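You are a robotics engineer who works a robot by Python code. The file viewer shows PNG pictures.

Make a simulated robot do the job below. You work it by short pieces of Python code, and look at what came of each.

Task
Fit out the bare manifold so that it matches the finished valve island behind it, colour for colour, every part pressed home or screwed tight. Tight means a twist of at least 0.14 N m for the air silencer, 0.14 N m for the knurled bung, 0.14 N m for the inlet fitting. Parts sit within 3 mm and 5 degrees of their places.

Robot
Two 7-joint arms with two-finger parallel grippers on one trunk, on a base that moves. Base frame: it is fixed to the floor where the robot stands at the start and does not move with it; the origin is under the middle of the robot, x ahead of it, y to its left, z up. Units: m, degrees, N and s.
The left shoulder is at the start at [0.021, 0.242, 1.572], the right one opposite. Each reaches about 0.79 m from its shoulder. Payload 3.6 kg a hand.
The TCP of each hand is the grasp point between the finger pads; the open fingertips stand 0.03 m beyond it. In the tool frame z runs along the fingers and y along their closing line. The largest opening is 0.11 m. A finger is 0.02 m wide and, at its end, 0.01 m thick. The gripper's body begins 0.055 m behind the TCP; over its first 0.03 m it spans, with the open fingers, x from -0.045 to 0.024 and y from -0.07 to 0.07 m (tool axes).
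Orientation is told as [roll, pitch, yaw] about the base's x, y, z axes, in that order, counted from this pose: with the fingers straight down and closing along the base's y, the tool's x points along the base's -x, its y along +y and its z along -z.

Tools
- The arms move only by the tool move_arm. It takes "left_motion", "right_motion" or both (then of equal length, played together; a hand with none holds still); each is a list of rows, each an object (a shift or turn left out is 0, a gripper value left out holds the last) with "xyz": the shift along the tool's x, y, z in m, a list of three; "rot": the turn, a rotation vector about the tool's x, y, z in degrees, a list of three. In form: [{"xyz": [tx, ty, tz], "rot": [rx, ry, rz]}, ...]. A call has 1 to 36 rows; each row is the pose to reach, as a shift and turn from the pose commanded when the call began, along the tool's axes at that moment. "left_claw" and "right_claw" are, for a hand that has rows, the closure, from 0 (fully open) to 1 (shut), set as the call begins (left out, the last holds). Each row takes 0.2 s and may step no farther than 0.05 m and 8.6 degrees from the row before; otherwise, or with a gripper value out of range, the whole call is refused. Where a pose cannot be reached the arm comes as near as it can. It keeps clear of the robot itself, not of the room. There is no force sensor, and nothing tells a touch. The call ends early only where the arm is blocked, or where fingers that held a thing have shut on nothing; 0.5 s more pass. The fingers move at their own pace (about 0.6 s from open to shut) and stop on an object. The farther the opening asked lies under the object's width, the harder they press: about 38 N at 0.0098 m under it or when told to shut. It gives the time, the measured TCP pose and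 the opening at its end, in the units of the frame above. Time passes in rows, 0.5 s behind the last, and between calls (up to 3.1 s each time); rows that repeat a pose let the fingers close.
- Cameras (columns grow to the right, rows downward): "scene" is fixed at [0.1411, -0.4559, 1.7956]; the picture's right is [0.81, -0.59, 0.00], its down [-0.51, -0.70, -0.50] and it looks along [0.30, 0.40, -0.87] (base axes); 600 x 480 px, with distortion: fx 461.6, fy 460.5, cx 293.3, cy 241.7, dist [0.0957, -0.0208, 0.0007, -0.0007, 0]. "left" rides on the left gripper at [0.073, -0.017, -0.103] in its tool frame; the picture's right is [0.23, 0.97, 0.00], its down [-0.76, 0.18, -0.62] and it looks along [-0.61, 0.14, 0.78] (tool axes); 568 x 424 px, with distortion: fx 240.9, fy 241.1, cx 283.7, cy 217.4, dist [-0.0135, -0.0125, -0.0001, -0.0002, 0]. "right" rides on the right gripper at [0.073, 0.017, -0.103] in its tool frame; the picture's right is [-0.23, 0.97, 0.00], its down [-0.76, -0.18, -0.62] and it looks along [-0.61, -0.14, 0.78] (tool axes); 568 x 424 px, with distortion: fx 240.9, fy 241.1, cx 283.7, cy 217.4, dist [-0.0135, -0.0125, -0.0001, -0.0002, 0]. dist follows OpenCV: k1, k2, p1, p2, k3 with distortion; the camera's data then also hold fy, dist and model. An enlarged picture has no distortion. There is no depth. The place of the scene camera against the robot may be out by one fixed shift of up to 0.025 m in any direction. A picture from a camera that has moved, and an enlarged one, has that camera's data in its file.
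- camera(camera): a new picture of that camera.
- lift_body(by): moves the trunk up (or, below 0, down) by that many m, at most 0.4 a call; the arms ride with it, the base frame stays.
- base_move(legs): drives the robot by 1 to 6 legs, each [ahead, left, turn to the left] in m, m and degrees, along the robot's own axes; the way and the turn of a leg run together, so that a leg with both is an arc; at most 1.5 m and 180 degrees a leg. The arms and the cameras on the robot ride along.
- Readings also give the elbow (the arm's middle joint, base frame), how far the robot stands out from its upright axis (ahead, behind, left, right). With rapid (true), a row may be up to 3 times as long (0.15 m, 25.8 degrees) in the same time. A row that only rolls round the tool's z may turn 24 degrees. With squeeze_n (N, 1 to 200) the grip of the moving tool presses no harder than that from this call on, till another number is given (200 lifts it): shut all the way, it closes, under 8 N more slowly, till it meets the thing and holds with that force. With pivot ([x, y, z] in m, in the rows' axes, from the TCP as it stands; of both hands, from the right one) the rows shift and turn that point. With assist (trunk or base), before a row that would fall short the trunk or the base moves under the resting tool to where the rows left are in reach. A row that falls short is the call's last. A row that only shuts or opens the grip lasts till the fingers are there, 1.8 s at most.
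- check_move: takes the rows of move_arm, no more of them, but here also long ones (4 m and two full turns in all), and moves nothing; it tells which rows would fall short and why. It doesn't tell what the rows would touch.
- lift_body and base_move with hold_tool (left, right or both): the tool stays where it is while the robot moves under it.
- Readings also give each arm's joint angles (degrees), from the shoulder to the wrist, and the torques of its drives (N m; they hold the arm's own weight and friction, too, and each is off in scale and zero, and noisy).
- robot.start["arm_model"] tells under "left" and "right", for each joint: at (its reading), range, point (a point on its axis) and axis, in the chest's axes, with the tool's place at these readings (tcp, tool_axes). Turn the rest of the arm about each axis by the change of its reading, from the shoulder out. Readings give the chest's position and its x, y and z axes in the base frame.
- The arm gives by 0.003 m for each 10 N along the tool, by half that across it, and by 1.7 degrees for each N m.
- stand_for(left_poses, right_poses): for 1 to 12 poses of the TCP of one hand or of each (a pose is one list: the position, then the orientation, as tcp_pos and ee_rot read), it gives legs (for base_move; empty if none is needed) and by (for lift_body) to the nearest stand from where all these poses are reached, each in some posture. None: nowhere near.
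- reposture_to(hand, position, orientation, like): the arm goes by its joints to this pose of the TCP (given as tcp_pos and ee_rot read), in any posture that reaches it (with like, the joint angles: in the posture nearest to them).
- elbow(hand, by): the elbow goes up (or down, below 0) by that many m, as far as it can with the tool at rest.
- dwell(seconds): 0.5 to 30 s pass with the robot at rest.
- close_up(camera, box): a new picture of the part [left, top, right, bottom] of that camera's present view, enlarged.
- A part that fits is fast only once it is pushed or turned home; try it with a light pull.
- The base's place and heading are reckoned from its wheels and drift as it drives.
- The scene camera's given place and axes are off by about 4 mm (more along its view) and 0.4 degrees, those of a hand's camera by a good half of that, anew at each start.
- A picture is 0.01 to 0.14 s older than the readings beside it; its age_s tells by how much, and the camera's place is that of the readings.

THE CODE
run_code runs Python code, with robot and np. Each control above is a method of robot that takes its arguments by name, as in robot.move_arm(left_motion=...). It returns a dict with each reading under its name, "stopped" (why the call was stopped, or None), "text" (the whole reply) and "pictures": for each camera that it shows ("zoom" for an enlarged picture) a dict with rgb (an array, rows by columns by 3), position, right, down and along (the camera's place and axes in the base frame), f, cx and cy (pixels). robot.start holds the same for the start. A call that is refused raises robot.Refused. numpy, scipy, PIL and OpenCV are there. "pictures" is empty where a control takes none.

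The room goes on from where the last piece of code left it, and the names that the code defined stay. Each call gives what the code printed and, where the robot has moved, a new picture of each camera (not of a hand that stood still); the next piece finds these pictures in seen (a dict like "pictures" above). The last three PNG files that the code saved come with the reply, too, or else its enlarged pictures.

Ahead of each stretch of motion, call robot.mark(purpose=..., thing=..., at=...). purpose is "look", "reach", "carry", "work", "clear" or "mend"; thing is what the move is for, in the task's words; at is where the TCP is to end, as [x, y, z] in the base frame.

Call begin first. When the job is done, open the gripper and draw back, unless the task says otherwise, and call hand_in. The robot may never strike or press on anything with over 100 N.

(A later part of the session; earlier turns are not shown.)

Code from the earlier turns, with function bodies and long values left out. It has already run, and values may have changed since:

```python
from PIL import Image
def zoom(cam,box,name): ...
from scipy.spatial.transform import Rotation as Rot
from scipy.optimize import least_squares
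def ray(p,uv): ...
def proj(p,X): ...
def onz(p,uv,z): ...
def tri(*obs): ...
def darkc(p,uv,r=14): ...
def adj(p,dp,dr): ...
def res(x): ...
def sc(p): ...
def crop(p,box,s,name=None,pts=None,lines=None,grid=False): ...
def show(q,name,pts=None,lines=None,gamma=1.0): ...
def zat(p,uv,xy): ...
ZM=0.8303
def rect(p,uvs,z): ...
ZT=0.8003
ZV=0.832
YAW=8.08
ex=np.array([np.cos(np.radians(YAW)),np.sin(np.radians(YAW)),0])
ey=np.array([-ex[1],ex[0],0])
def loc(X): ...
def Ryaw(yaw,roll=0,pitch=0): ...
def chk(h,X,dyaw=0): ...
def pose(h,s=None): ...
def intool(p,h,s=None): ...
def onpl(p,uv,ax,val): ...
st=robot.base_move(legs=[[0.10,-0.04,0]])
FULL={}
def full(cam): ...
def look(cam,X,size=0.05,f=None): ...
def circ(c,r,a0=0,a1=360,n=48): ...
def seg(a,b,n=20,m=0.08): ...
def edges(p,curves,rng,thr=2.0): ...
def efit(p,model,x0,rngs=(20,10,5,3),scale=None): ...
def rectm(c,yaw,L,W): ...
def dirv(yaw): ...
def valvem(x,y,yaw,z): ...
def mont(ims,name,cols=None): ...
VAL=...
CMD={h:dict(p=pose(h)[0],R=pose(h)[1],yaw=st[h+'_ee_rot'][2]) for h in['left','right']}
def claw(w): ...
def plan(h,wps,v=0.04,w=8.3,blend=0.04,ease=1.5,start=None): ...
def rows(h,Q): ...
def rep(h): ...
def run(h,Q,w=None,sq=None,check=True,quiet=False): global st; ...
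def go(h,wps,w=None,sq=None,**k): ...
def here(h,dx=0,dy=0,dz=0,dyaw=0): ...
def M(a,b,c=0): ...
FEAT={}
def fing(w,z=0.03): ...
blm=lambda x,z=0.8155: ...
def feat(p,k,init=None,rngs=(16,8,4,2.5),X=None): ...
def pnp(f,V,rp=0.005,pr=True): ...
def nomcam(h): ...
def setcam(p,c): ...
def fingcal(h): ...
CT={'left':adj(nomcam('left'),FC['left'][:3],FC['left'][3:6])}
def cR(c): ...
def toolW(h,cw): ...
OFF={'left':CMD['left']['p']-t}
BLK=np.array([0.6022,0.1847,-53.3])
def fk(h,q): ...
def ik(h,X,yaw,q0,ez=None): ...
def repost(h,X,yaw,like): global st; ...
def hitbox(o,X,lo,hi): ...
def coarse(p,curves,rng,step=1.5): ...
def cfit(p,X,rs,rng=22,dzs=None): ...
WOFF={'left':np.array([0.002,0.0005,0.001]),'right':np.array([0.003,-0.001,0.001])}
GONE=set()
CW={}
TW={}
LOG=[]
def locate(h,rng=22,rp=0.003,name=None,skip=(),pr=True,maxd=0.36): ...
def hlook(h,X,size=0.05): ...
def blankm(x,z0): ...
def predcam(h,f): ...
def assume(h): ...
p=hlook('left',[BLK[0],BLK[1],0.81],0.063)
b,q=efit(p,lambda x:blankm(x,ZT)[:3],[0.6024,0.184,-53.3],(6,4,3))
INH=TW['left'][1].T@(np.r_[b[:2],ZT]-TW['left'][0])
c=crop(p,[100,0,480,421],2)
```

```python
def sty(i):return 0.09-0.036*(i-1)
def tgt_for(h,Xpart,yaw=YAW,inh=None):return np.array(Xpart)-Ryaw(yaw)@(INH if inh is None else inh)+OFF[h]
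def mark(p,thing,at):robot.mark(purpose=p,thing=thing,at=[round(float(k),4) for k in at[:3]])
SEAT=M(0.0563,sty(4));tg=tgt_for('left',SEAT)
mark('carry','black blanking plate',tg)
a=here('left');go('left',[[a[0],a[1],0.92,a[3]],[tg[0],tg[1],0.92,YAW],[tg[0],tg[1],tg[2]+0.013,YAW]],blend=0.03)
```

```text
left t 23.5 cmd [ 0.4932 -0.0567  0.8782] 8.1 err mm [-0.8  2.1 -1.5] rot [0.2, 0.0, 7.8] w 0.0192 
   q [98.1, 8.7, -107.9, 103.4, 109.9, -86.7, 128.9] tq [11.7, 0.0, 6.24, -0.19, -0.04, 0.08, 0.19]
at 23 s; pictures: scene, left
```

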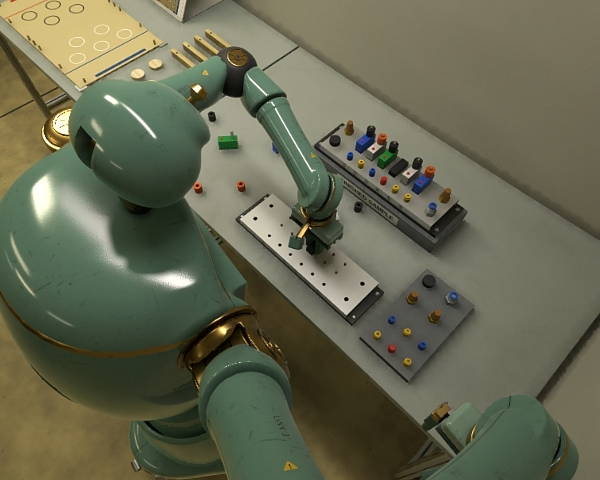

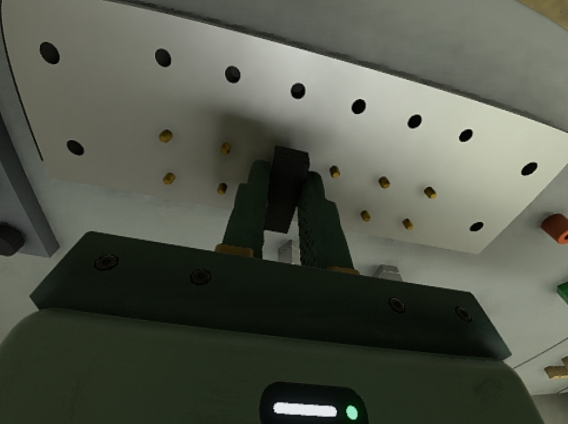

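```python
def perr(h,seat):
    t,Rm,e=TW[h];X=t+Rm@INH;d=X-seat;print('part-seat mm (along,across,up)',(np.array([d@ex,d@ey,d[2]])*1e3).round(2),'yaw',round(e[2]-YAW,2));return d
locate('left',name='a');d=perr('left',SEAT)
X=TW['left'][0]+TW['left'][1]@INH;p=hlook('left',X,0.08);show(p,'b',lines=blankm([X[0],X[1],TW['left'][2][2]],X[2]),gamma=0.6)
```

```text
locate left {'pb6': 0.05, 'FR': 0.03, 'BR': 0.07}
  toolW [ 0.4884 -0.0552  0.878 ] [0.22 0.01 7.72] cmd-W [ 4.88 -1.51  0.21] camread-W [ 2.19  1.66 -0.02] dr [-0.    0.   -0.06]
part-seat mm (along,across,up) [-2.87  3.43 13.67] yaw -0.36
at 23 s; pictures: a.png, b.png
```

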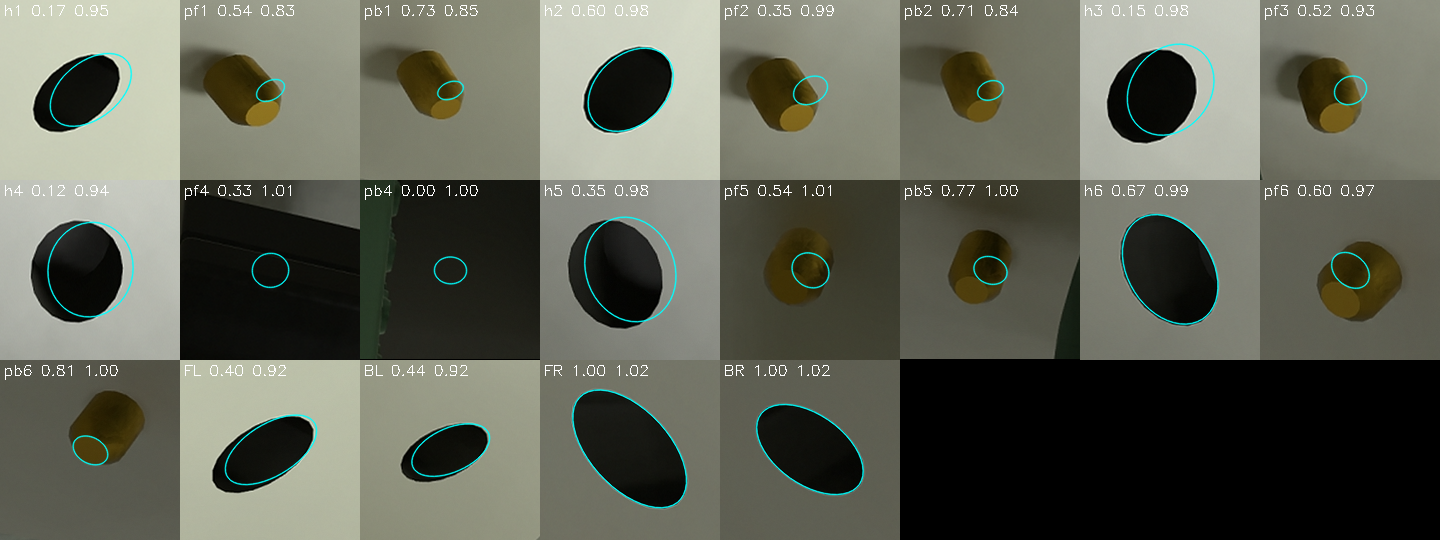

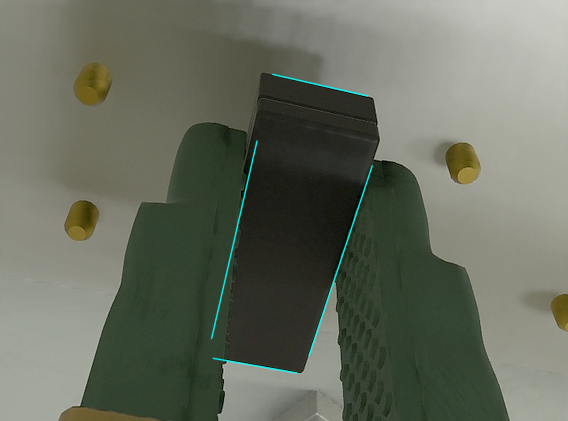

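```python
LOG.pop()
def loc2(h,name=None,**k):
    locate(h,rng=48,pr=False,**k);LOG.pop();return locate(h,rng=10,name=name,**k)
loc2('left',name='a');d=perr('left',SEAT);print(st['chest position'],st['chest axes'],st['robot x, y, heading'],fk('left',st['left_joint angles'])[0]-TW['left'][0])
```

```text
locate left {'h1': 0.05, 'pf1': 0.2, 'pb1': 0.14, 'h2': 0.09, 'pf2': 0.16, 'pb2': 0.1, 'h3': 0.1, 'pf3': 0.09, 'h4': 0.08, 'h5': 0.07, 'pf5': 0.11, 'pb5': 0.06, 'h6': 0.06, 'pf6': 0.16, 'pb6': 0.13, 'FL': 0.08, 'BL': 0.15, 'FR': 0.07, 'BR': 0.13}
  toolW [ 0.4886 -0.0552  0.8774] [0.12 0.03 7.68] cmd-W [ 4.63 -1.44  0.75] camread-W [1.94 1.73 0.52] dr [-0.11  0.01 -0.1 ]
part-seat mm (along,across,up) [-2.64  3.26 13.12] yaw -0.4
[0.1584, -0.0407, 1.1745] [[0.9872, -0.0004, -0.1598], [0.0004, 1.0, 0.0001], [0.1598, -0.0001, 0.9872]] [0.1012, -0.0422, -0.2] [0.0034 0.0009 0.001 ]
at 23 s; pictures: a.png
```

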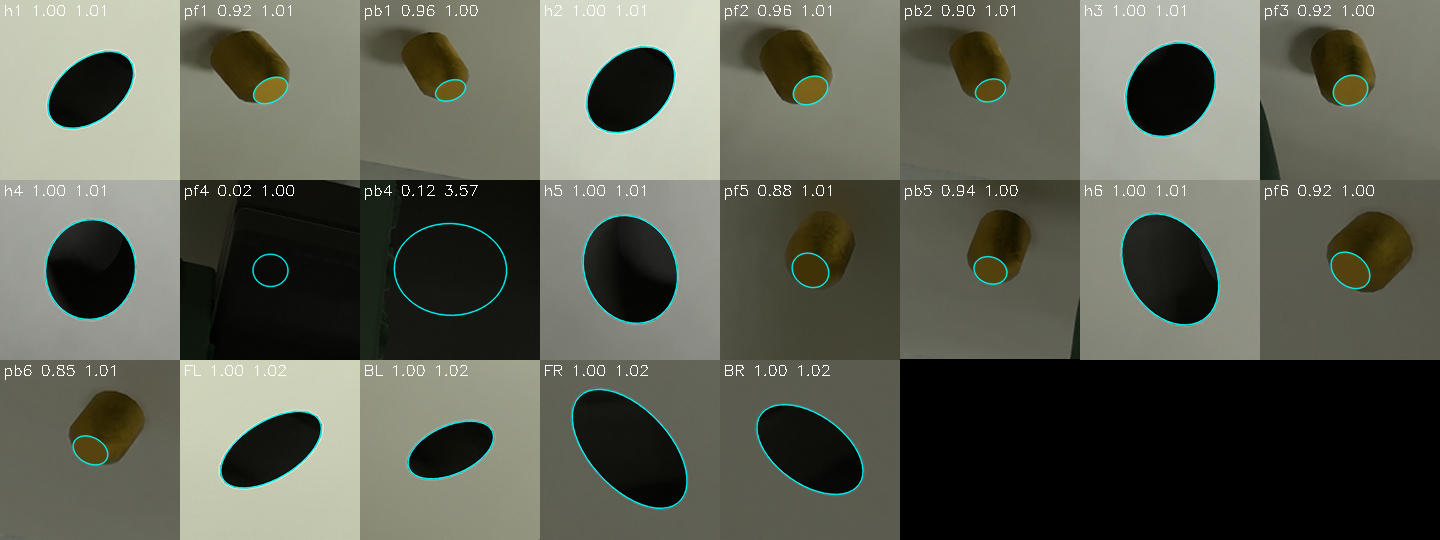

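```python
L_=LOG[-1]
def rr(x):
    o=[]
    for k,Xm in L_['V'].items():
        d=Rot.from_rotvec(x[3:6]).apply(Xm-L_['c']['position']);d/=np.linalg.norm(d);e=FEAT[k][0]+((x[6]*ex+[0,0,x[7]]) if k[0]=='p' else 0)-L_['c']['position']-x[:3];o+=list(e-d*(e@d))
    return np.array(o)*1e4
s=least_squares(rr,np.zeros(8),x_scale=0.001);print(s.x*1e3,s.cost)
for k in FEAT:
    if k[0]=='p':FEAT[k]=(FEAT[k][0]+s.x[6]*ex+[0,0,s.x[7]],FEAT[k][1])
VX=0.0563+s.x[6];SEAT=M(VX,sty(4));GONE|={'pf4','pb4'}
LOG.pop();locate('left',rng=8);d=perr('left',SEAT)
a=here('left',-d[0],-d[1],0.0095-d[2],YAW-TW['left'][2][2]);run('left',[(a+here('left'))/2,a])
loc2('left');d=perr('left',SEAT)
```

```text
[-0.5318  0.2998  0.0136 -1.626  -2.7764 -1.7712 -0.2832  0.4238] 0.32785181067204555
locate left {'h1': 0.03, 'pf1': 0.01, 'pb1': 0.04, 'h2': 0.02, 'pf2': 0.02, 'pb2': 0.04, 'h3': 0.03, 'pf3': 0.04, 'h4': 0.02, 'h5': 0.01, 'pf5': 0.03, 'pb5': 0.01, 'h6': 0.0, 'pf6': 0.02, 'pb6': 0.01, 'FL': 0.0, 'BL': 0.02, 'FR': 0.03, 'BR': 0.03}
  toolW [ 0.4884 -0.0553  0.8776] [ 0.12 -0.12  7.68] cmd-W [ 4.82 -1.43  0.6 ] camread-W [2.13 1.74 0.37] dr [-0.09 -0.13 -0.1 ]
part-seat mm (along,across,up) [-2.45  3.27 13.28] yaw -0.4
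left t 24.3 cmd [ 0.4961 -0.0596  0.8744] 8.5 err mm [-0.3  1.6  0.7] rot [0.3, 0.0, 8.3] w 0.0192 
   q [97.6, 7.8, -107.9, 101.9, 109.9, -86.6, 128.7] tq [11.71, 0.2, 6.44, -0.62, -0.08, 0.06, 0.13]
locate left {'h1': 0.02, 'pf1': 0.03, 'pb1': 0.04, 'h2': 0.02, 'pf2': 0.02, 'pb2': 0.04, 'h3': 0.04, 'pf3': 0.03, 'h4': 0.03, 'h5': 0.02, 'pf5': 0.03, 'pb5': 0.03, 'h6': 0.02, 'pf6': 0.01, 'pb6': 0.03, 'FL': 0.05, 'BL': 0.04, 'FR': 0.01, 'BR': 0.02}
  toolW [ 0.4912 -0.0597  0.8745] [ 0.17 -0.1   8.16] cmd-W [ 4.96  0.14 -0.09] camread-W [ 2.54 -0.3  -0.21] dr [-0.06 -0.13 -0.16]
part-seat mm (along,across,up) [-0.38 -1.45 10.19] yaw 0.08
at 24 s; pictures: scene, left, 283_zoom.png, 284_zoom.png, 285_zoom.png
```

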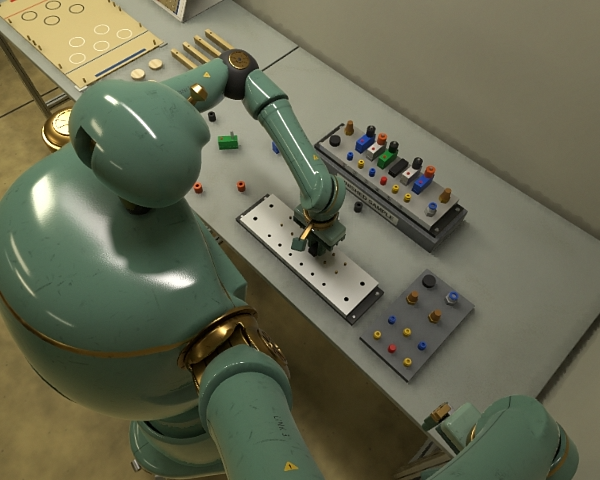

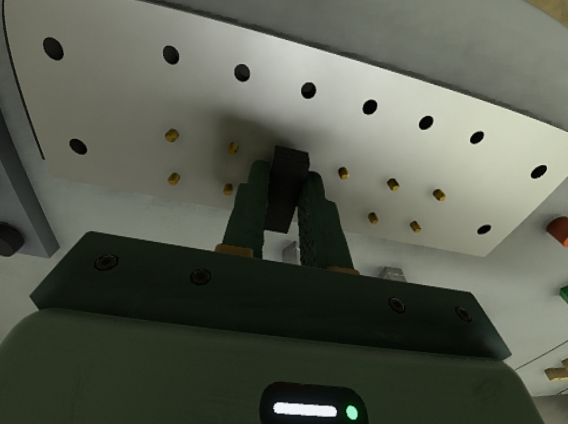

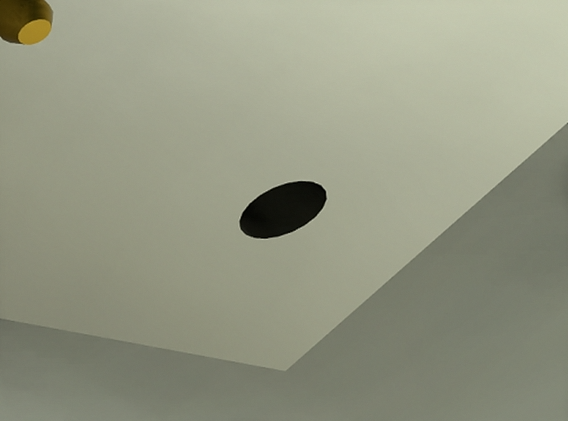

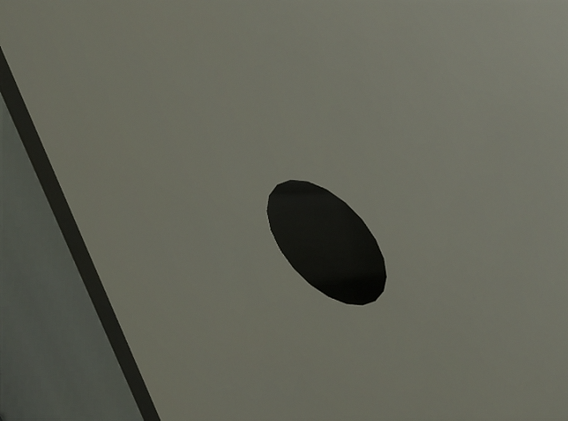

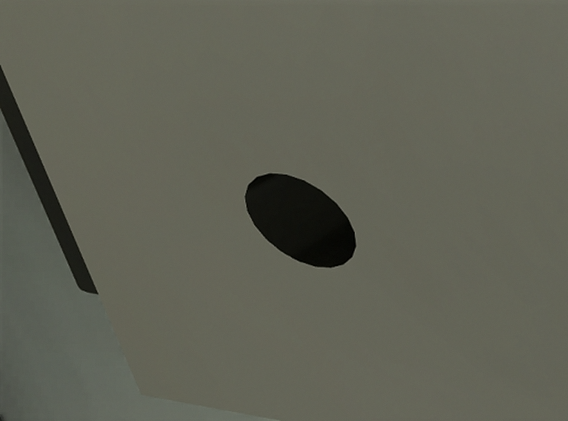

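```python
locate('left',rng=12);d=perr('left',SEAT);Image.fromarray(hlook('left',SEAT,0.09)['rgb']).save('a.png')
```

```text
locate left {'h1': 0.02, 'pf1': 0.03, 'pb1': 0.04, 'h2': 0.02, 'pf2': 0.02, 'pb2': 0.04, 'h3': 0.03, 'pf3': 0.03, 'h4': 0.03, 'h5': 0.02, 'pf5': 0.03, 'pb5': 0.03, 'h6': 0.02, 'pf6': 0.01, 'pb6': 0.03, 'FL': 0.04, 'BL': 0.04, 'FR': 0.01, 'BR': 0.01}
  toolW [ 0.4912 -0.0597  0.8745] [ 0.17 -0.09  8.16] cmd-W [ 4.96  0.14 -0.09] camread-W [ 2.54 -0.3  -0.21] dr [-0.06 -0.13 -0.16]
part-seat mm (along,across,up) [-0.38 -1.44 10.19] yaw 0.08
at 24 s; pictures: a.png
```

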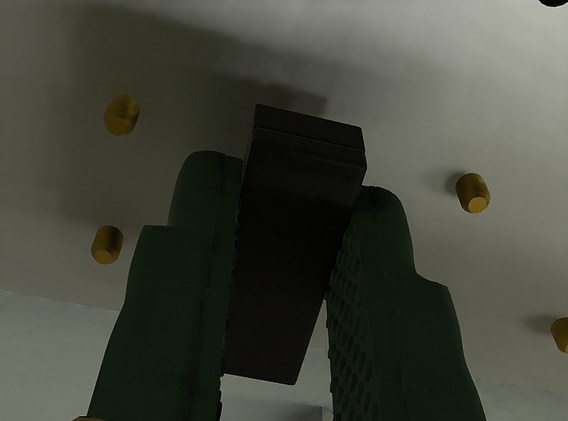

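```python
import os,glob
def snap(h,X,size=0.09,name='a',gamma=0.65,lines=None):show(hlook(h,X,size),name,gamma=gamma,lines=lines)
def meas(h,seat=None,name=None):
    locate(h,rng=48,pr=False);LOG.pop();locate(h,rng=10,pr=False,name=name)
    print('n',len(LOG[-1]['V']),'toolW',TW[h][0],TW[h][2].round(2),'cmd-W',(OFF[h]*1e3).round(2),end=' ')
    if seat is not None:return perr(h,seat)
    print()
a=here('left',-d[0],-d[1],-d[2])
mark('work','black blanking plate',a)
run('left',[a+[0,0,z,0] for z in[0.0098,0.009,0.0075,0.0055,0.003,0.001]])
d=meas('left',SEAT);snap('left',SEAT)
```

```text
left t 25.8 cmd [ 0.4963 -0.0581  0.8652] 8.5 err mm [-1.2  0.5 -0.3] rot [0.3, 0.0, 8.3] w 0.0192 
   q [96.5, 7.9, -108.5, 101.4, 108.5, -86.0, 128.2] tq [12.03, 0.04, 6.15, -0.88, -0.3, -0.03, 0.14]
n 19 toolW [ 0.4917 -0.058   0.8651] [ 0.2  -0.07  8.17] cmd-W [ 4.64 -0.1   0.11] part-seat mm (along,across,up) [0.33 0.2  0.8 ] yaw 0.09
at 26 s; pictures: scene, left, a.png
```

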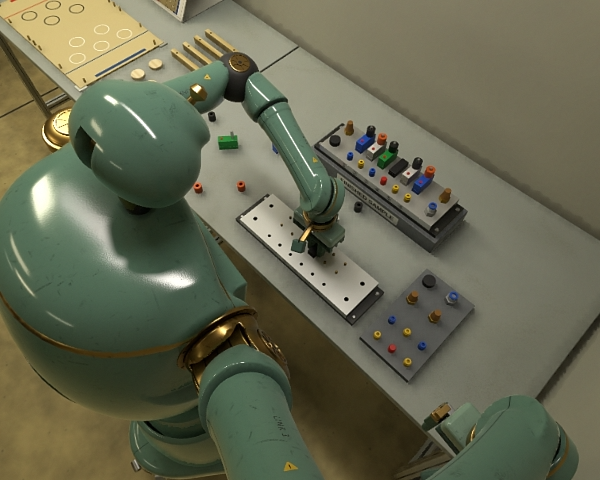

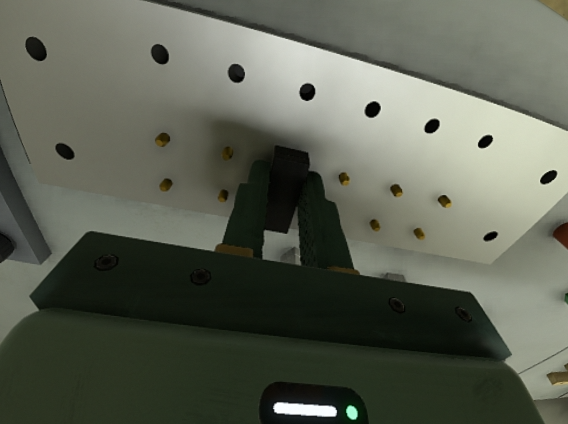

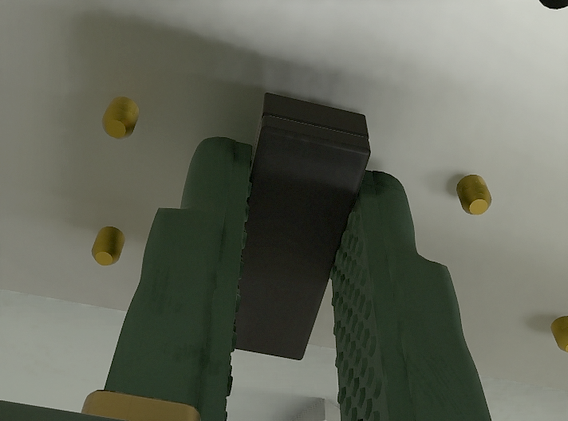

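```python
run('left',[a+[0,0,z,0] for z in[-0.001,-0.003,-0.005]])
OFF['left'][2]-=0.004
d=meas('left',SEAT);X=TW['left'][0]+TW['left'][1]@INH;snap('left',SEAT,lines=blankm([X[0],X[1],TW['left'][2][2]],X[2]))
```

```text
left t 26.5 cmd [ 0.4963 -0.0581  0.8592] 8.5 err mm [-1.5  1.5  6.1] rot [0.0, 0.0, 8.5] w 0.0192 
   q [96.2, 8.0, -108.5, 101.2, 108.1, -85.7, 128.0] tq [9.27, -0.96, 3.88, -1.91, -1.06, 0.28, 0.17]
n 19 toolW [ 0.4914 -0.0577  0.8641] [-0.1  -0.08  8.19] cmd-W [ 4.9  -0.39 -4.88] part-seat mm (along,across,up) [ 0.13  0.35 -0.21] yaw 0.11
at 27 s; pictures: scene, a.png
```

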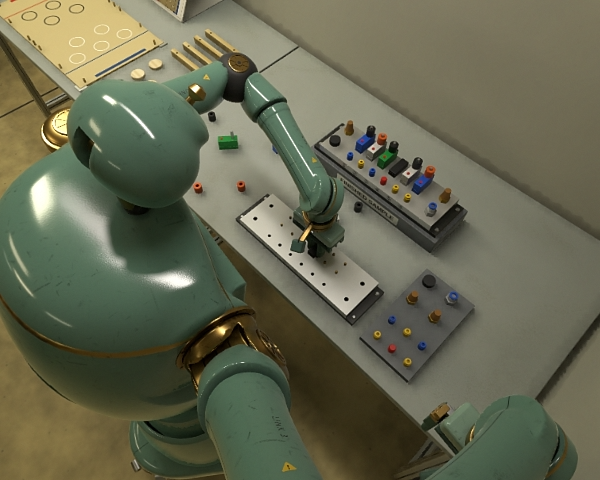

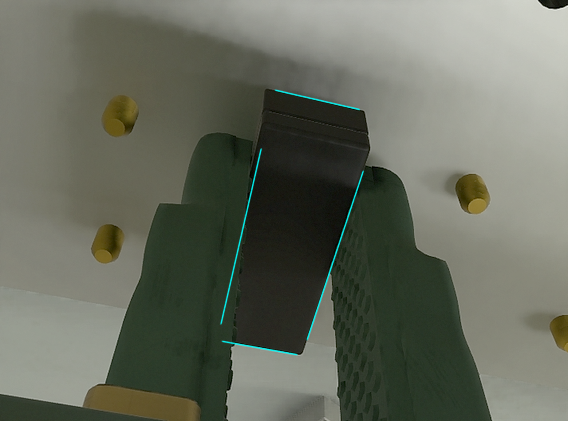

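```python
run('left',[a+[0,0,z,0] for z in[-0.001,0.002]])
OFF['left'][2]=0.001
d=meas('left',SEAT);X=TW['left'][0]+TW['left'][1]@INH;snap('left',SEAT,lines=blankm([X[0],X[1],TW['left'][2][2]],X[2]))
```

```text
left t 27.2 cmd [ 0.4963 -0.0581  0.8662] 8.5 err mm [-1.5  1.5 -0.9] rot [0.0, 0.1, 8.5] w 0.0192 
   q [96.4, 8.1, -108.5, 101.5, 108.2, -85.6, 128.1] tq [14.42, -0.45, 8.6, -2.03, -1.83, 0.2, 0.19]
n 19 toolW [ 0.4915 -0.0577  0.8641] [-0.08  0.01  8.18] cmd-W [ 4.85 -0.39  2.1 ] part-seat mm (along,across,up) [ 0.13  0.36 -0.2 ] yaw 0.1
at 27 s; pictures: scene, a.png
```

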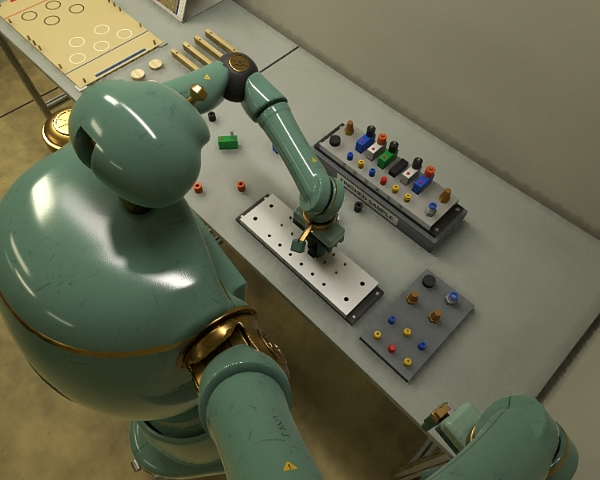

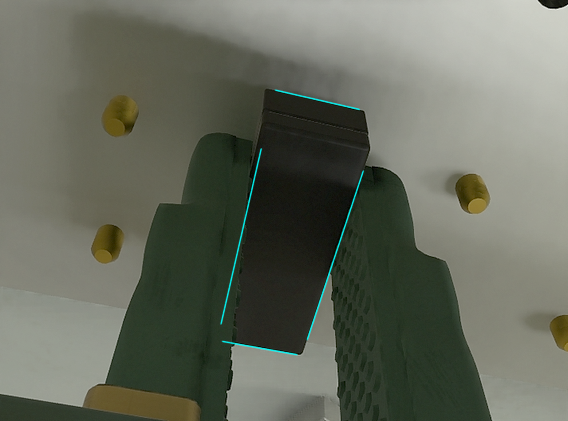

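```python
OFFS={'left':[(np.array([0.6,0.19]),np.array([0.0016,0.0014,0.0005])),(np.array([0.49,-0.058]),np.array([0.0048,0,0]))],'right':[]}
def offat(h,X):
    w=np.array([1/(np.linalg.norm(p-X[:2])**3+1e-6) for p,o in OFFS[h]]);return (w[:,None]*np.array([o for p,o in OFFS[h]])).sum(0)/w.sum()
def keep(h):OFFS[h].append((TW[h][0][:2].copy(),OFF[h].copy()))
def travel(h,X,yaw,zc,w=None,sq=None,settle=True,via=()):
    """up, across and down to the W-frame TCP place X"""
    o=offat(h,X);tg=np.array(X)+o;a=here(h)
    wp=([[a[0],a[1],zc,a[3]]] if a[2]<zc-0.005 else [])+list(via)+[[tg[0],tg[1],zc,yaw],[tg[0],tg[1],tg[2]+(0.004 if settle else 0),yaw]]
    Q=plan(h,wp,blend=0.028)
    if settle:Q=np.vstack([Q,[*tg[:2],tg[2]+0.0012,yaw],[*tg,yaw]])
    run(h,Q,w,sq);OFF[h]=o
def release(h,thing,w,dz=-0.002):
    mark('clear',thing,here(h,dz=dz));run(h,[here(h,dz=dz)],w=w,quiet=True)
    if st[h+'_width']<w-0.002:run(h,[here(h)],w=w,quiet=True)
    print('released',st[h+'_width'])
def scenevalve(k):
    v=VAL[k];p=look('scene',[v[0],v[1],ZV]);xx,q=efit(p,lambda x:valvem(*x,ZV),v,(4,3,2));print('scene',k,xx-v,q);return q
scenevalve('green')
release('left','black blanking plate',0.032)
v=VAL['green'];mark('reach','green valve',[v[0],v[1],0.8443])
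travel('left',np.array([v[0],v[1],0.872]),v[2],0.925,w=0.036)
loc2('left',name='b');snap('left',[v[0],v[1],ZV],0.08,lines=valvem(*v,ZV))
```

```text
scene green [ 0.     -0.0001 -0.0422] 0.86
released 0.0322
left t 31.6 cmd [0.5146 0.3618 0.8725] -32.4 err mm [ 1.1 -0.9 -2.2] rot [0.1, 0.1, -32.6] w 0.0359 
   q [91.4, 76.8, -101.3, 111.1, 106.5, -86.9, 28.6] tq [8.0, 0.95, 6.16, -0.11, -0.02, 0.0, 0.19]
locate left {'o2': 0.17, 'k2': 0.21, 'green': 0.32}
  toolW [0.5126 0.3613 0.8711] [ -0.01   0.12 -32.72] cmd-W [2.   0.51 1.41] camread-W [ 1.28  0.73 -0.18] dr [-0.12  0.03 -0.16]
at 32 s; pictures: scene, left, b.png, a.png
```

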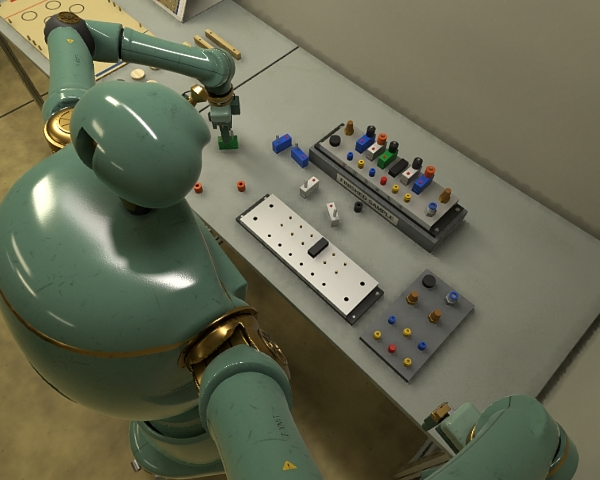

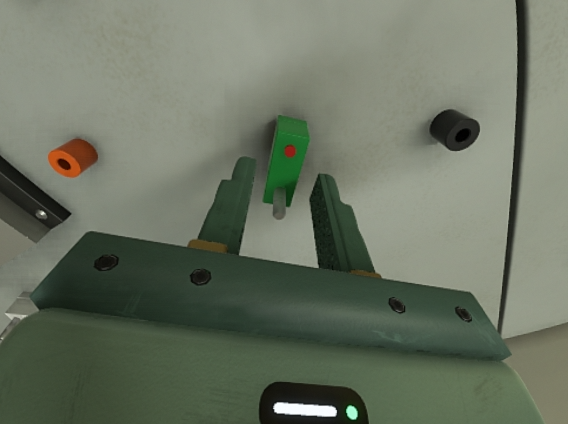

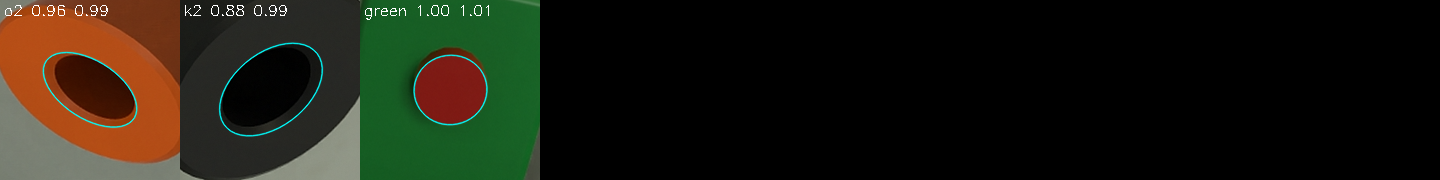

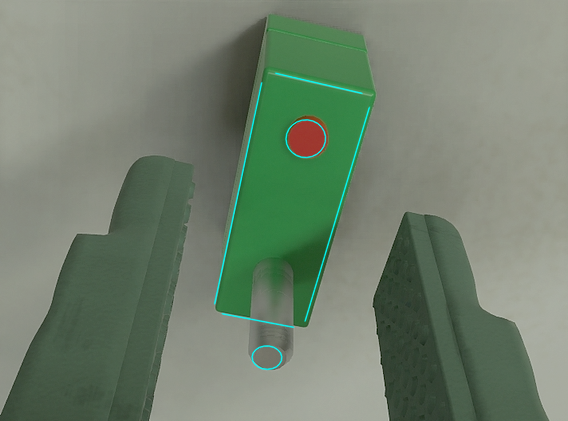

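```python
keep('left');HOV=hlook('left',[v[0],v[1],ZV],0.07)
def descend_grip(h,X,yaw,sq=None):
    t,Rm,e=TW[h];dy=(yaw-e[2]+180)%360-180;tg=np.r_[np.array(X)+OFF[h],CMD[h]['yaw']+dy];a=here(h)
    Q=[np.r_[a[:2]+(tg-a)[:2]*min(1,2.5*s),a[2]+(tg[2]-a[2])*s,a[3]+dy*min(1,2.5*s)] for s in[0.15,0.5,0.85,1]]
    run(h,Q,quiet=True);run(h,[here(h)],w=0.0,sq=sq)
descend_grip('left',[v[0],v[1],ZT+0.044],v[2])
loc2('left',name='b',skip=['green'])
def tlook(h,Xt,size):
    c=setcam(FULL[h],CT[h]);return setcam(look(h,Xt,size,c),CT[h])
FL_=np.diag([-1.,1,-1])
def flip(p):
    q=dict(p)
    for k in['position','right','down','along']:q[k]=FL_@p[k]
    return q
def ulook(h,X,size):return flip(tlook(h,FL_@np.array(X),size))
pr_=ulook('left',[-0.018,0,-0.018],0.02);ps_=ulook('left',[0.016,0,0.008],0.02)
r_,s_,q,l1_=cfit(pr_,[-0.016,0,-0.0105],[0.0035]);print(r_,s_,q);t_,s_,q,l2_=cfit(ps_,[0.014,0,0.015],[0.0026]);print(t_,s_,q)
mont([show(pr_,None,lines=l1_+valvem(0,0,0,-0.012)[:4]+rectm([0,0,-0.044],0,0.052,0.02)[1:2],gamma=0.7),show(ps_,None,lines=l2_+valvem(0,0,0,-0.012)[:4]+[circ([0.014,0,-0.012],0.004)],gamma=0.7)],'a')
```

```text
left t 33.3 cmd [0.5147 0.361  0.8457] -32.1 err mm [0.5 0.7 1. ] rot [0.1, 0.1, -32.1] w 0.0188 
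   q [88.2, 75.3, -102.1, 109.1, 103.0, -82.6, 27.7] tq [8.44, 1.22, 6.27, 0.03, 0.04, -0.03, 0.15]
locate left {'o2': 0.02, 'k2': 0.02}
  toolW [0.5131 0.3607 0.8464] [  0.07   0.13 -32.15] cmd-W [ 1.62  0.35 -0.73] camread-W [ 2.21  1.07 -0.03] dr [ 0.01 -0.   -0.03]
[-0.0169 -0.0004 -0.0105] 0.9949400280476446 1.0
[ 0.0118 -0.0004  0.015 ] 1.0462229418718478 0.92
at 33 s; pictures: scene, left, b.png, a.png
```

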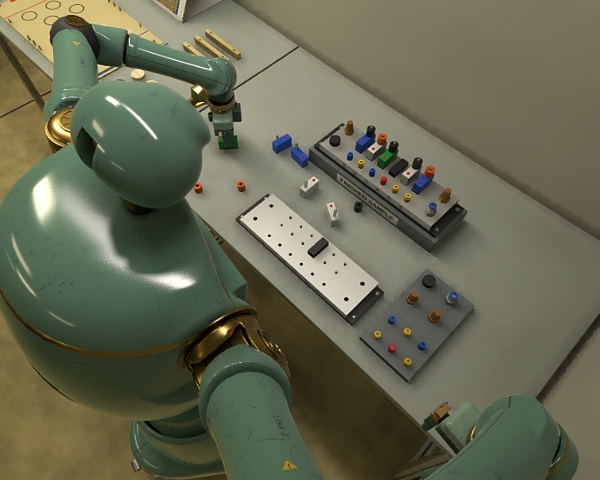

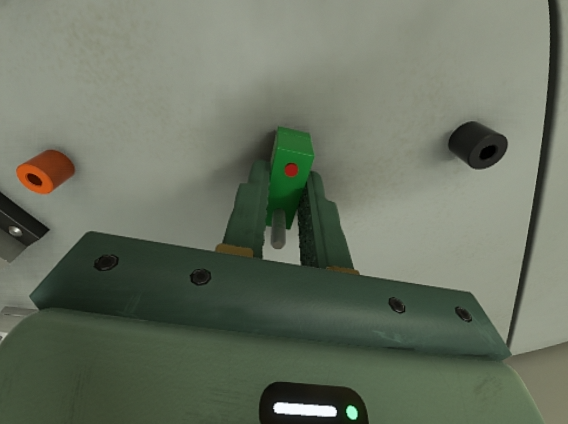

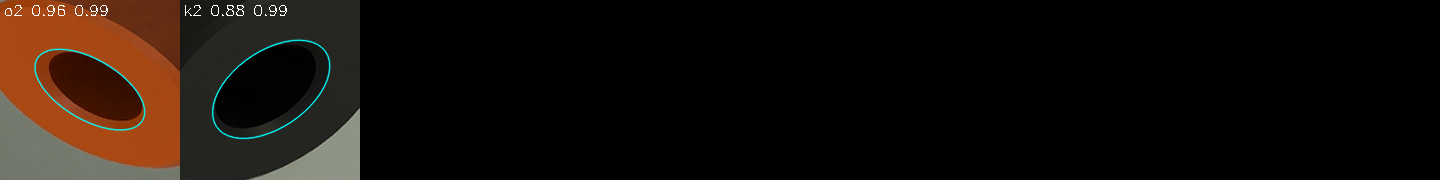

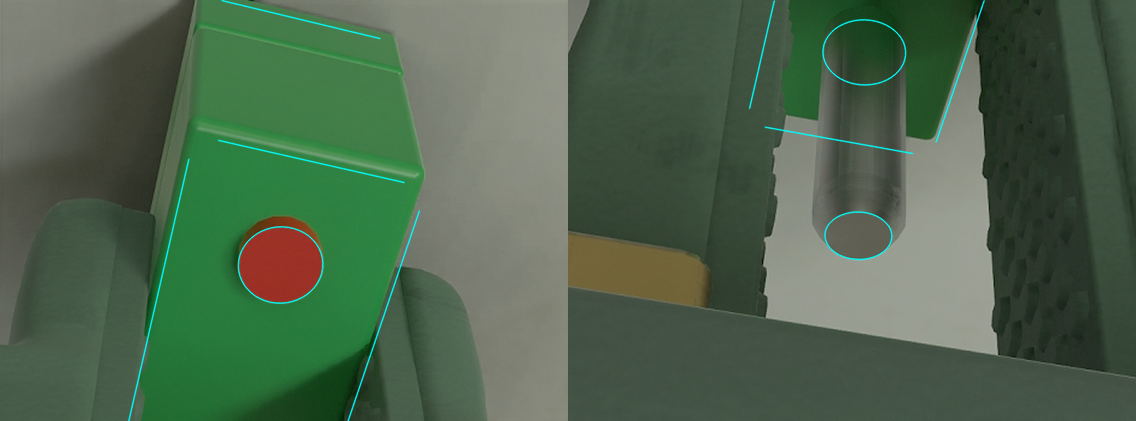

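```python
VG=dict(r=np.array([-0.016,0,0.0335]),s=np.array([0.014,0,0.059]))
def valve_inhand(z0=-0.0455,name=None,x0=0):
    global INH,DYAW,VRAY
    full('left');pr_=ulook('left',[x0-0.018,0,z0+0.026],0.02);ps_=ulook('left',[x0+0.016,0,z0+0.052],0.02)
    r_,s1_,q1,l1_=cfit(pr_,VG['r']+[x0,0,z0],[0.0035],30);t_,s2_,q2,l2_=cfit(ps_,VG['s']+[x0,0,z0],[0.00275],36)
    o=pr_['position'];VRAY=(o,r_,t_)
    def r(x):
        Rz=Rot.from_euler('z',x[3]).as_matrix();out=[]
        for X,g in[(r_,VG['r']),(t_,VG['s'])]:
            d=(X-o)/np.linalg.norm(X-o);e=x[:3]+Rz@g-o;out+=list(e-d*(e@d))
        return np.array(out)*1e4
    x=least_squares(r,[x0,0,z0,0],x_scale=0.001).x;INH=FL_@x[:3];DYAW=np.degrees(x[3])
    print('in hand',(x[:3]*1e3).round(2),'yaw',round(DYAW,2),'q',q1,q2,round(s1_,3),round(s2_,3))
    if name:mont([show(pr_,None,lines=l1_,gamma=0.7),show(ps_,None,lines=l2_,gamma=0.7)],name)
valve_inhand();GONE|={'green','pf3','pb3'}
SEAT=M(VX,sty(3));X=SEAT-Ryaw(YAW)@INH
mark('carry','green valve',X)
travel('left',X+[0,0,0.011],YAW+0.3-DYAW,0.925)
d=meas('left',SEAT);valve_inhand();snap('left',SEAT)
```

```text
in hand [  0.38   0.02 -46.6 ] yaw 0.12 q 1.0 0.92 1.007 1.009
left t 36.9 cmd [ 0.4976 -0.0212  0.8879] 8.3 err mm [-0.9 -1.6  0.6] rot [-0.1, 0.0, 8.3] w 0.0188 
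   q [99.3, 15.2, -107.1, 108.3, 110.2, -87.7, 127.9] tq [12.06, 0.29, 6.54, -0.21, 0.09, -0.03, 0.14]
n 17 toolW [ 0.4936 -0.0228  0.8875] [-0.16 -0.09  8.1 ] cmd-W [4.   1.51 0.37] part-seat mm (along,across,up) [ 0.65 -1.73 10.63] yaw 0.02
in hand [  0.45   0.02 -46.59] yaw 0.03 q 1.0 0.96 1.007 1.009
at 37 s; pictures: scene, left, a.png
```

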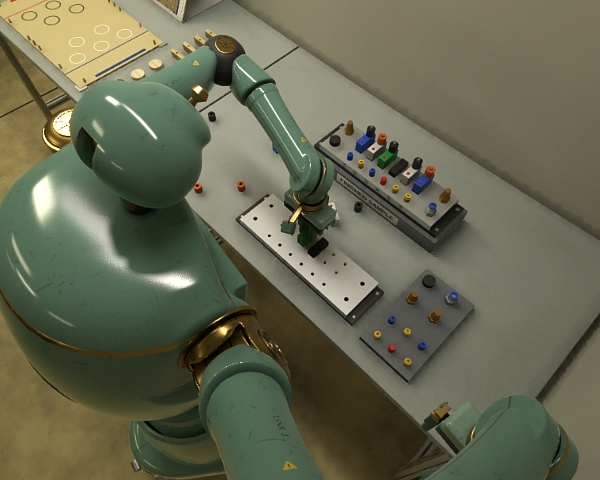

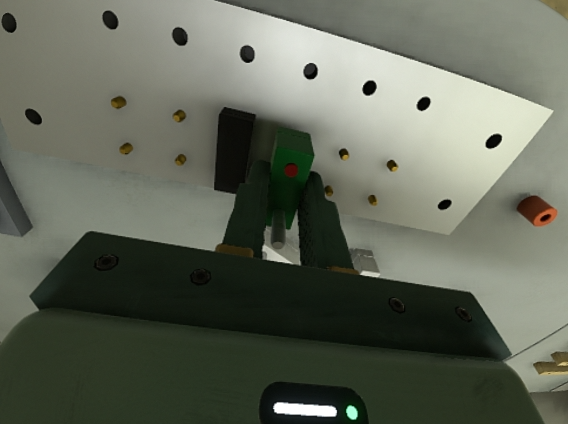

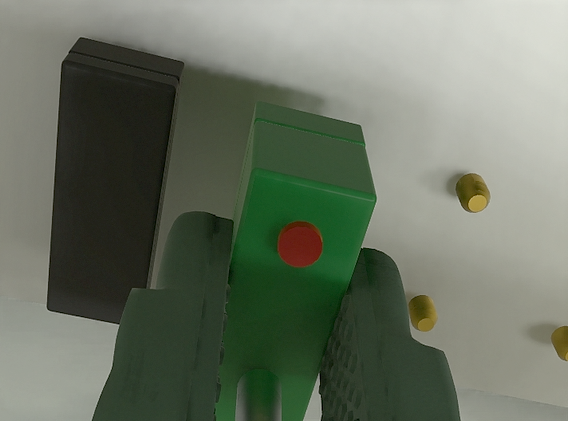

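```python
def align(h,seat,hz,tol=0.0007,yaw=True,n=3):
    d=perr(h,seat)
    for i in range(n):
        if np.linalg.norm(d[:2])<tol:break
        dy=(YAW-DYAW-TW[h][2][2]) if yaw else 0
        a=here(h,-d[0],-d[1],min(hz-d[2],0),dy);run(h,[a],quiet=True);d=meas(h,seat)
    return d
d=align('left',SEAT,0.0096,tol=0.001,n=1)
snap('left',SEAT)
```

```text
part-seat mm (along,across,up) [ 0.71 -1.73 10.64] yaw 0.02
n 17 toolW [ 0.4928 -0.0209  0.8858] [-0.16 -0.06  8.09] cmd-W [3.79 1.25 1.06] part-seat mm (along,across,up) [0.21 0.23 8.91] yaw 0.01
at 37 s; pictures: scene, a.png
```

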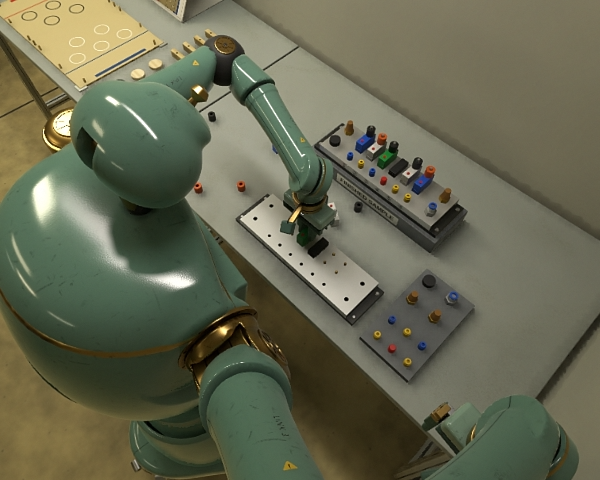

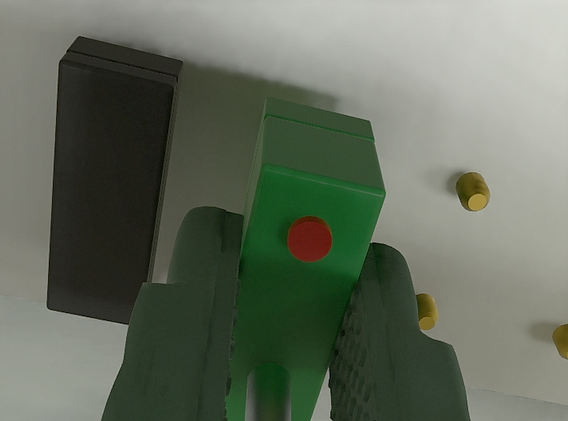

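```python
def press(h,thing,seat,d,zs,yaw=True,pull=0.002):
    global A0,O0
    dy=(YAW-DYAW-TW[h][2][2]) if yaw else 0
    A0=here(h,-d[0],-d[1],-d[2],dy);O0=OFF[h].copy();mark('work',thing,A0)
    run(h,[A0+[0,0,z,0] for z in zs]);OFF[h]=O0+[0,0,zs[-1]]
    d1=meas(h,seat)
    if d1[2]>0.0012 or len(LOG[-1]['V'])<3:print('NOT HOME');return False
    run(h,[A0+[0,0,z,0] for z in[-0.001,pull+d1[2]]]);OFF[h]=O0+[0,0,pull]
    d2=meas(h,seat);ok=d2[2]-d1[2]<0.0005;print('HOLDS' if ok else 'CAME UP');return ok
keep('left')
ok=press('left','green valve',SEAT,d,[0.008,0.0062,0.004,0.001,-0.0025,-0.0055])
valve_inhand();perr('left',SEAT);snap('left',SEAT,lines=rectm(SEAT,YAW,0.052,0.02)[1:2]+valvem(SEAT[0],SEAT[1],YAW,ZM+0.032))
```

```text
left t 38.8 cmd [ 0.4964 -0.0199  0.8725] 8.2 err mm [-0.3 -0.3  3.8] rot [-0.1, -0.2, 8.2] w 0.0188 
   q [97.9, 15.3, -107.7, 108.0, 108.2, -87.0, 127.6] tq [8.94, -0.56, 3.6, -0.76, 0.19, 0.06, 0.12]
n 17 toolW [ 0.4931 -0.0208  0.8764] [-0.23 -0.16  8.04] cmd-W [ 3.38  0.95 -3.96] part-seat mm (along,across,up) [ 0.53  0.18 -0.48] yaw -0.04
left t 39.4 cmd [ 0.4964 -0.0199  0.8795] 8.2 err mm [-0.3 -0.3 -3.2] rot [-0.1, -0.1, 8.2] w 0.0188 
   q [98.0, 15.4, -107.8, 108.3, 108.2, -86.9, 127.7] tq [14.06, 0.38, 7.44, 0.4, 0.32, -0.24, 0.18]
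n 17 toolW [ 0.4931 -0.0208  0.8764] [-0.23 -0.12  8.04] cmd-W [3.36 0.93 3.05] part-seat mm (along,across,up) [ 0.52  0.19 -0.47] yaw -0.04
HOLDS
in hand [  0.45   0.01 -46.6 ] yaw 0.02 q 1.0 0.98 1.006 1.008
part-seat mm (along,across,up) [ 0.53  0.18 -0.48] yaw -0.04
at 39 s; pictures: scene, left, a.png
```

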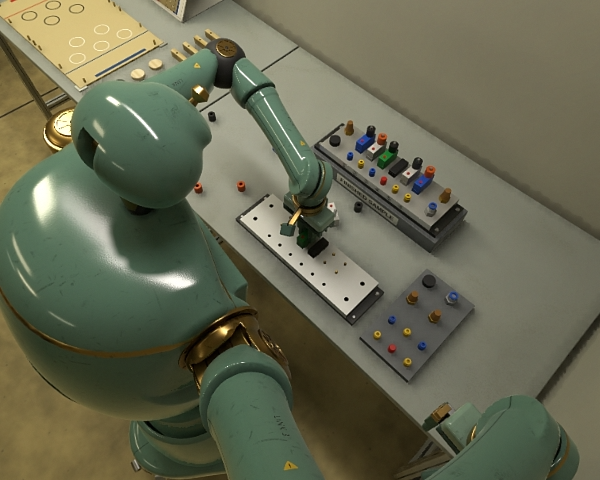

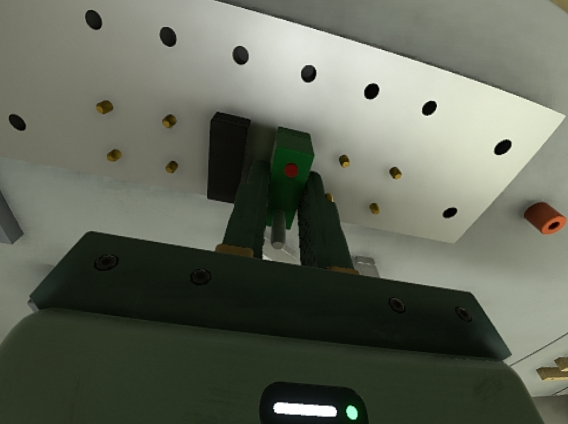

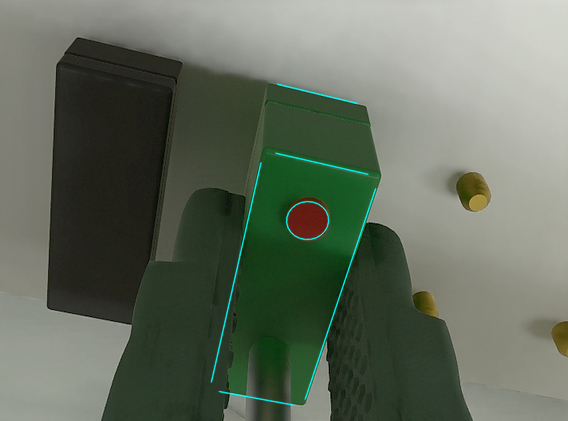

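```python
VG=dict(r=np.array([-0.0157,0,0.03303]),s=np.array([0.0143,0,0.05853]))
def addbtn(i):
    k='btn%d'%i;X=M(VX-0.0157,sty(i),0.03303);Xm,s_,q,ln=cfit(hlook('left',X,0.02),X,[0.0035],12);print(k,((Xm-X)*1e3).round(2),q);FEAT[k]=(Xm,[0.0035])
addbtn(3)
def reach_valve(k,prev,thing,back=0,w=0.036,wrel=0.027):
    global v
    v=VAL[k].copy();release('left',prev,wrel)
    X=np.array([v[0],v[1],0.872])-back*dirv(v[2]);mark('reach',thing,[X[0],X[1],0.845])
    travel('left',X,v[2],0.94,w=w)
    loc2('left');snap('left',[v[0],v[1],ZV],0.11,lines=valvem(*v,ZV))
    return k in LOG[-1]['V']
def place_valve(k,i,thing,back=0):
    global SEAT,d
    keep('left');descend_grip('left',np.array([v[0],v[1],ZT+0.0445])-back*dirv(v[2]),v[2]);GONE.update({k,'pf%d'%i,'pb%d'%i})
    valve_inhand(x0=back,name='b');assert 0.017<st['left_width']<0.0205 and abs(DYAW)<2 and abs(INH[2]-0.0455)<0.004
    SEAT=M(VX,sty(i));X=SEAT-Ryaw(YAW)@INH;mark('carry',thing,X)
    travel('left',X+[0,0,0.0115],YAW+0.2-DYAW,0.955)
    valve_inhand(x0=back);d=meas('left',SEAT);keep('left');assert len(LOG[-1]['V'])>=5
    d=align('left',SEAT,0.010,tol=0.0022,n=2)
    ok=press('left',thing,SEAT,d,[0.0102,0.009,0.007,0.0045,0.001,-0.0025,-0.0058])
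    valve_inhand(x0=back);perr('left',SEAT);snap('left',SEAT,lines=rectm(SEAT,YAW,0.052,0.02)[1:2]+valvem(SEAT[0],SEAT[1],YAW,ZM+0.032))
    if ok:addbtn(i)
print(reach_valve('whiteB','green valve','white valve',w=0.032,wrel=0.028))
```

```text
btn3 [0.09 0.32 0.  ] 1.0
released 0.028
left t 44.5 cmd [0.597  0.0059 0.8726] -112.7 err mm [-0.5 -0.8 -1.4] rot [0.0, -0.2, -112.7] w 0.0319 
   q [80.3, 17.3, -84.0, 87.8, 106.9, -108.6, -8.3] tq [13.18, -0.96, 6.34, 0.77, -0.1, 0.02, 0.16]
locate left {'h1': 0.03, 'pf1': 0.07, 'pb1': 0.05, 'h2': 0.04, 'pf2': 0.02, 'pb2': 0.07, 'k3': 0.43, 'whiteB': 0.11}
  toolW [0.5922 0.0042 0.871 ] [  -0.13   -0.23 -112.91] cmd-W [4.75 1.72 1.6 ] camread-W [2.7  1.77 0.16] dr [-0.03  0.16 -0.17]
True
at 44 s; pictures: scene, left, a.png
```

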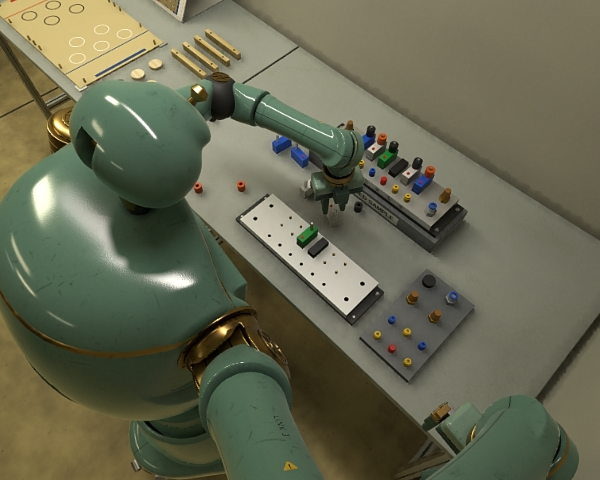

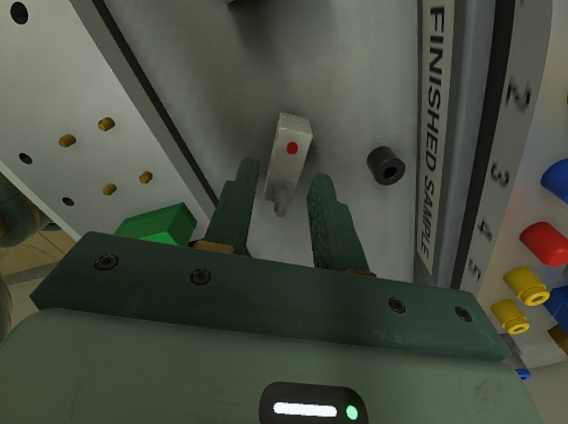

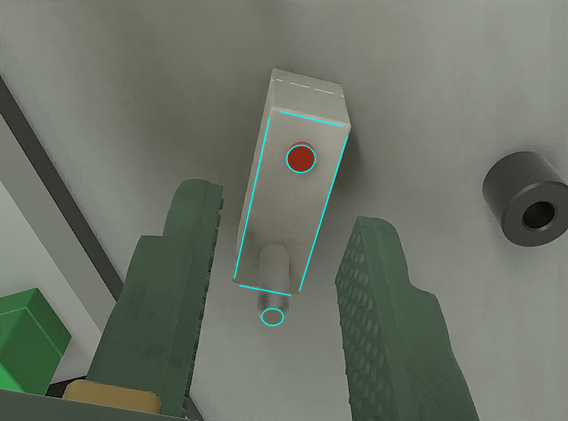

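```python
place_valve('whiteB',5,'white valve')
```

```text
left t 47.1 cmd [0.5978 0.0068 0.8464] -112.5 err mm [1.  0.2 0. ] rot [0.0, 0.0, -112.4] w 0.0189 
   q [77.5, 16.9, -84.2, 85.5, 103.1, -106.2, -10.8] tq [13.77, -1.14, 6.47, 0.99, 0.03, -0.03, 0.14]
in hand [  0.89   0.02 -46.29] yaw -0.17 q 1.0 0.92 1.002 1.011
left t 52.0 cmd [ 0.5071 -0.0924  0.8883] 8.4 err mm [-0.7 -1.7 -0.3] rot [0.1, 0.1, 8.5] w 0.0189 
   q [101.1, 1.3, -108.9, 94.6, 114.9, -84.2, 125.8] tq [12.89, -0.21, 6.78, -1.24, 0.15, -0.11, 0.14]
in hand [  0.94   0.01 -46.28] yaw -0.16 q 1.0 0.9 1.0 1.011
n 16 toolW [ 0.5024 -0.0941  0.8884] [-0.11  0.01  8.45] cmd-W [ 4.7   1.68 -0.1 ] part-seat mm (along,across,up) [-0.18 -1.57 11.77] yaw 0.37
part-seat mm (along,across,up) [-0.18 -1.57 11.77] yaw 0.37
left t 53.7 cmd [ 0.507  -0.0908  0.8707] 8.2 err mm [-0.1 -0.8  5.9] rot [-0.1, 0.3, 8.1] w 0.0189 
   q [99.5, 1.6, -109.5, 94.0, 113.1, -83.3, 124.6] tq [9.92, 0.91, 2.74, -2.29, -1.21, -0.43, 0.19]
n 16 toolW [ 0.5027 -0.0922  0.8765] [-0.27  0.12  7.92] cmd-W [ 4.35  1.3  -5.85] part-seat mm (along,across,up) [ 0.3   0.18 -0.06] yaw -0.16
left t 54.3 cmd [ 0.507  -0.0908  0.8784] 8.2 err mm [-0.1 -0.9 -1.8] rot [0.1, 0.2, 8.1] w 0.0189 
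   q [99.7, 1.5, -109.6, 94.2, 113.3, -83.4, 124.9] tq [15.24, 1.3, 8.05, -1.34, -0.35, -0.51, 0.13]
n 16 toolW [ 0.5027 -0.0923  0.8765] [-0.1   0.06  7.92] cmd-W [4.38 1.43 1.93] part-seat mm (along,across,up) [ 0.31  0.2  -0.09] yaw -0.16
HOLDS
in hand [  0.94   0.01 -46.27] yaw -0.16 q 1.0 0.94 1.0 1.01
part-seat mm (along,across,up) [ 0.31  0.19 -0.09] yaw -0.16
btn5 [0.28 0.38 0.  ] 1.0
at 54 s; pictures: scene, left, b.png, a.png
```

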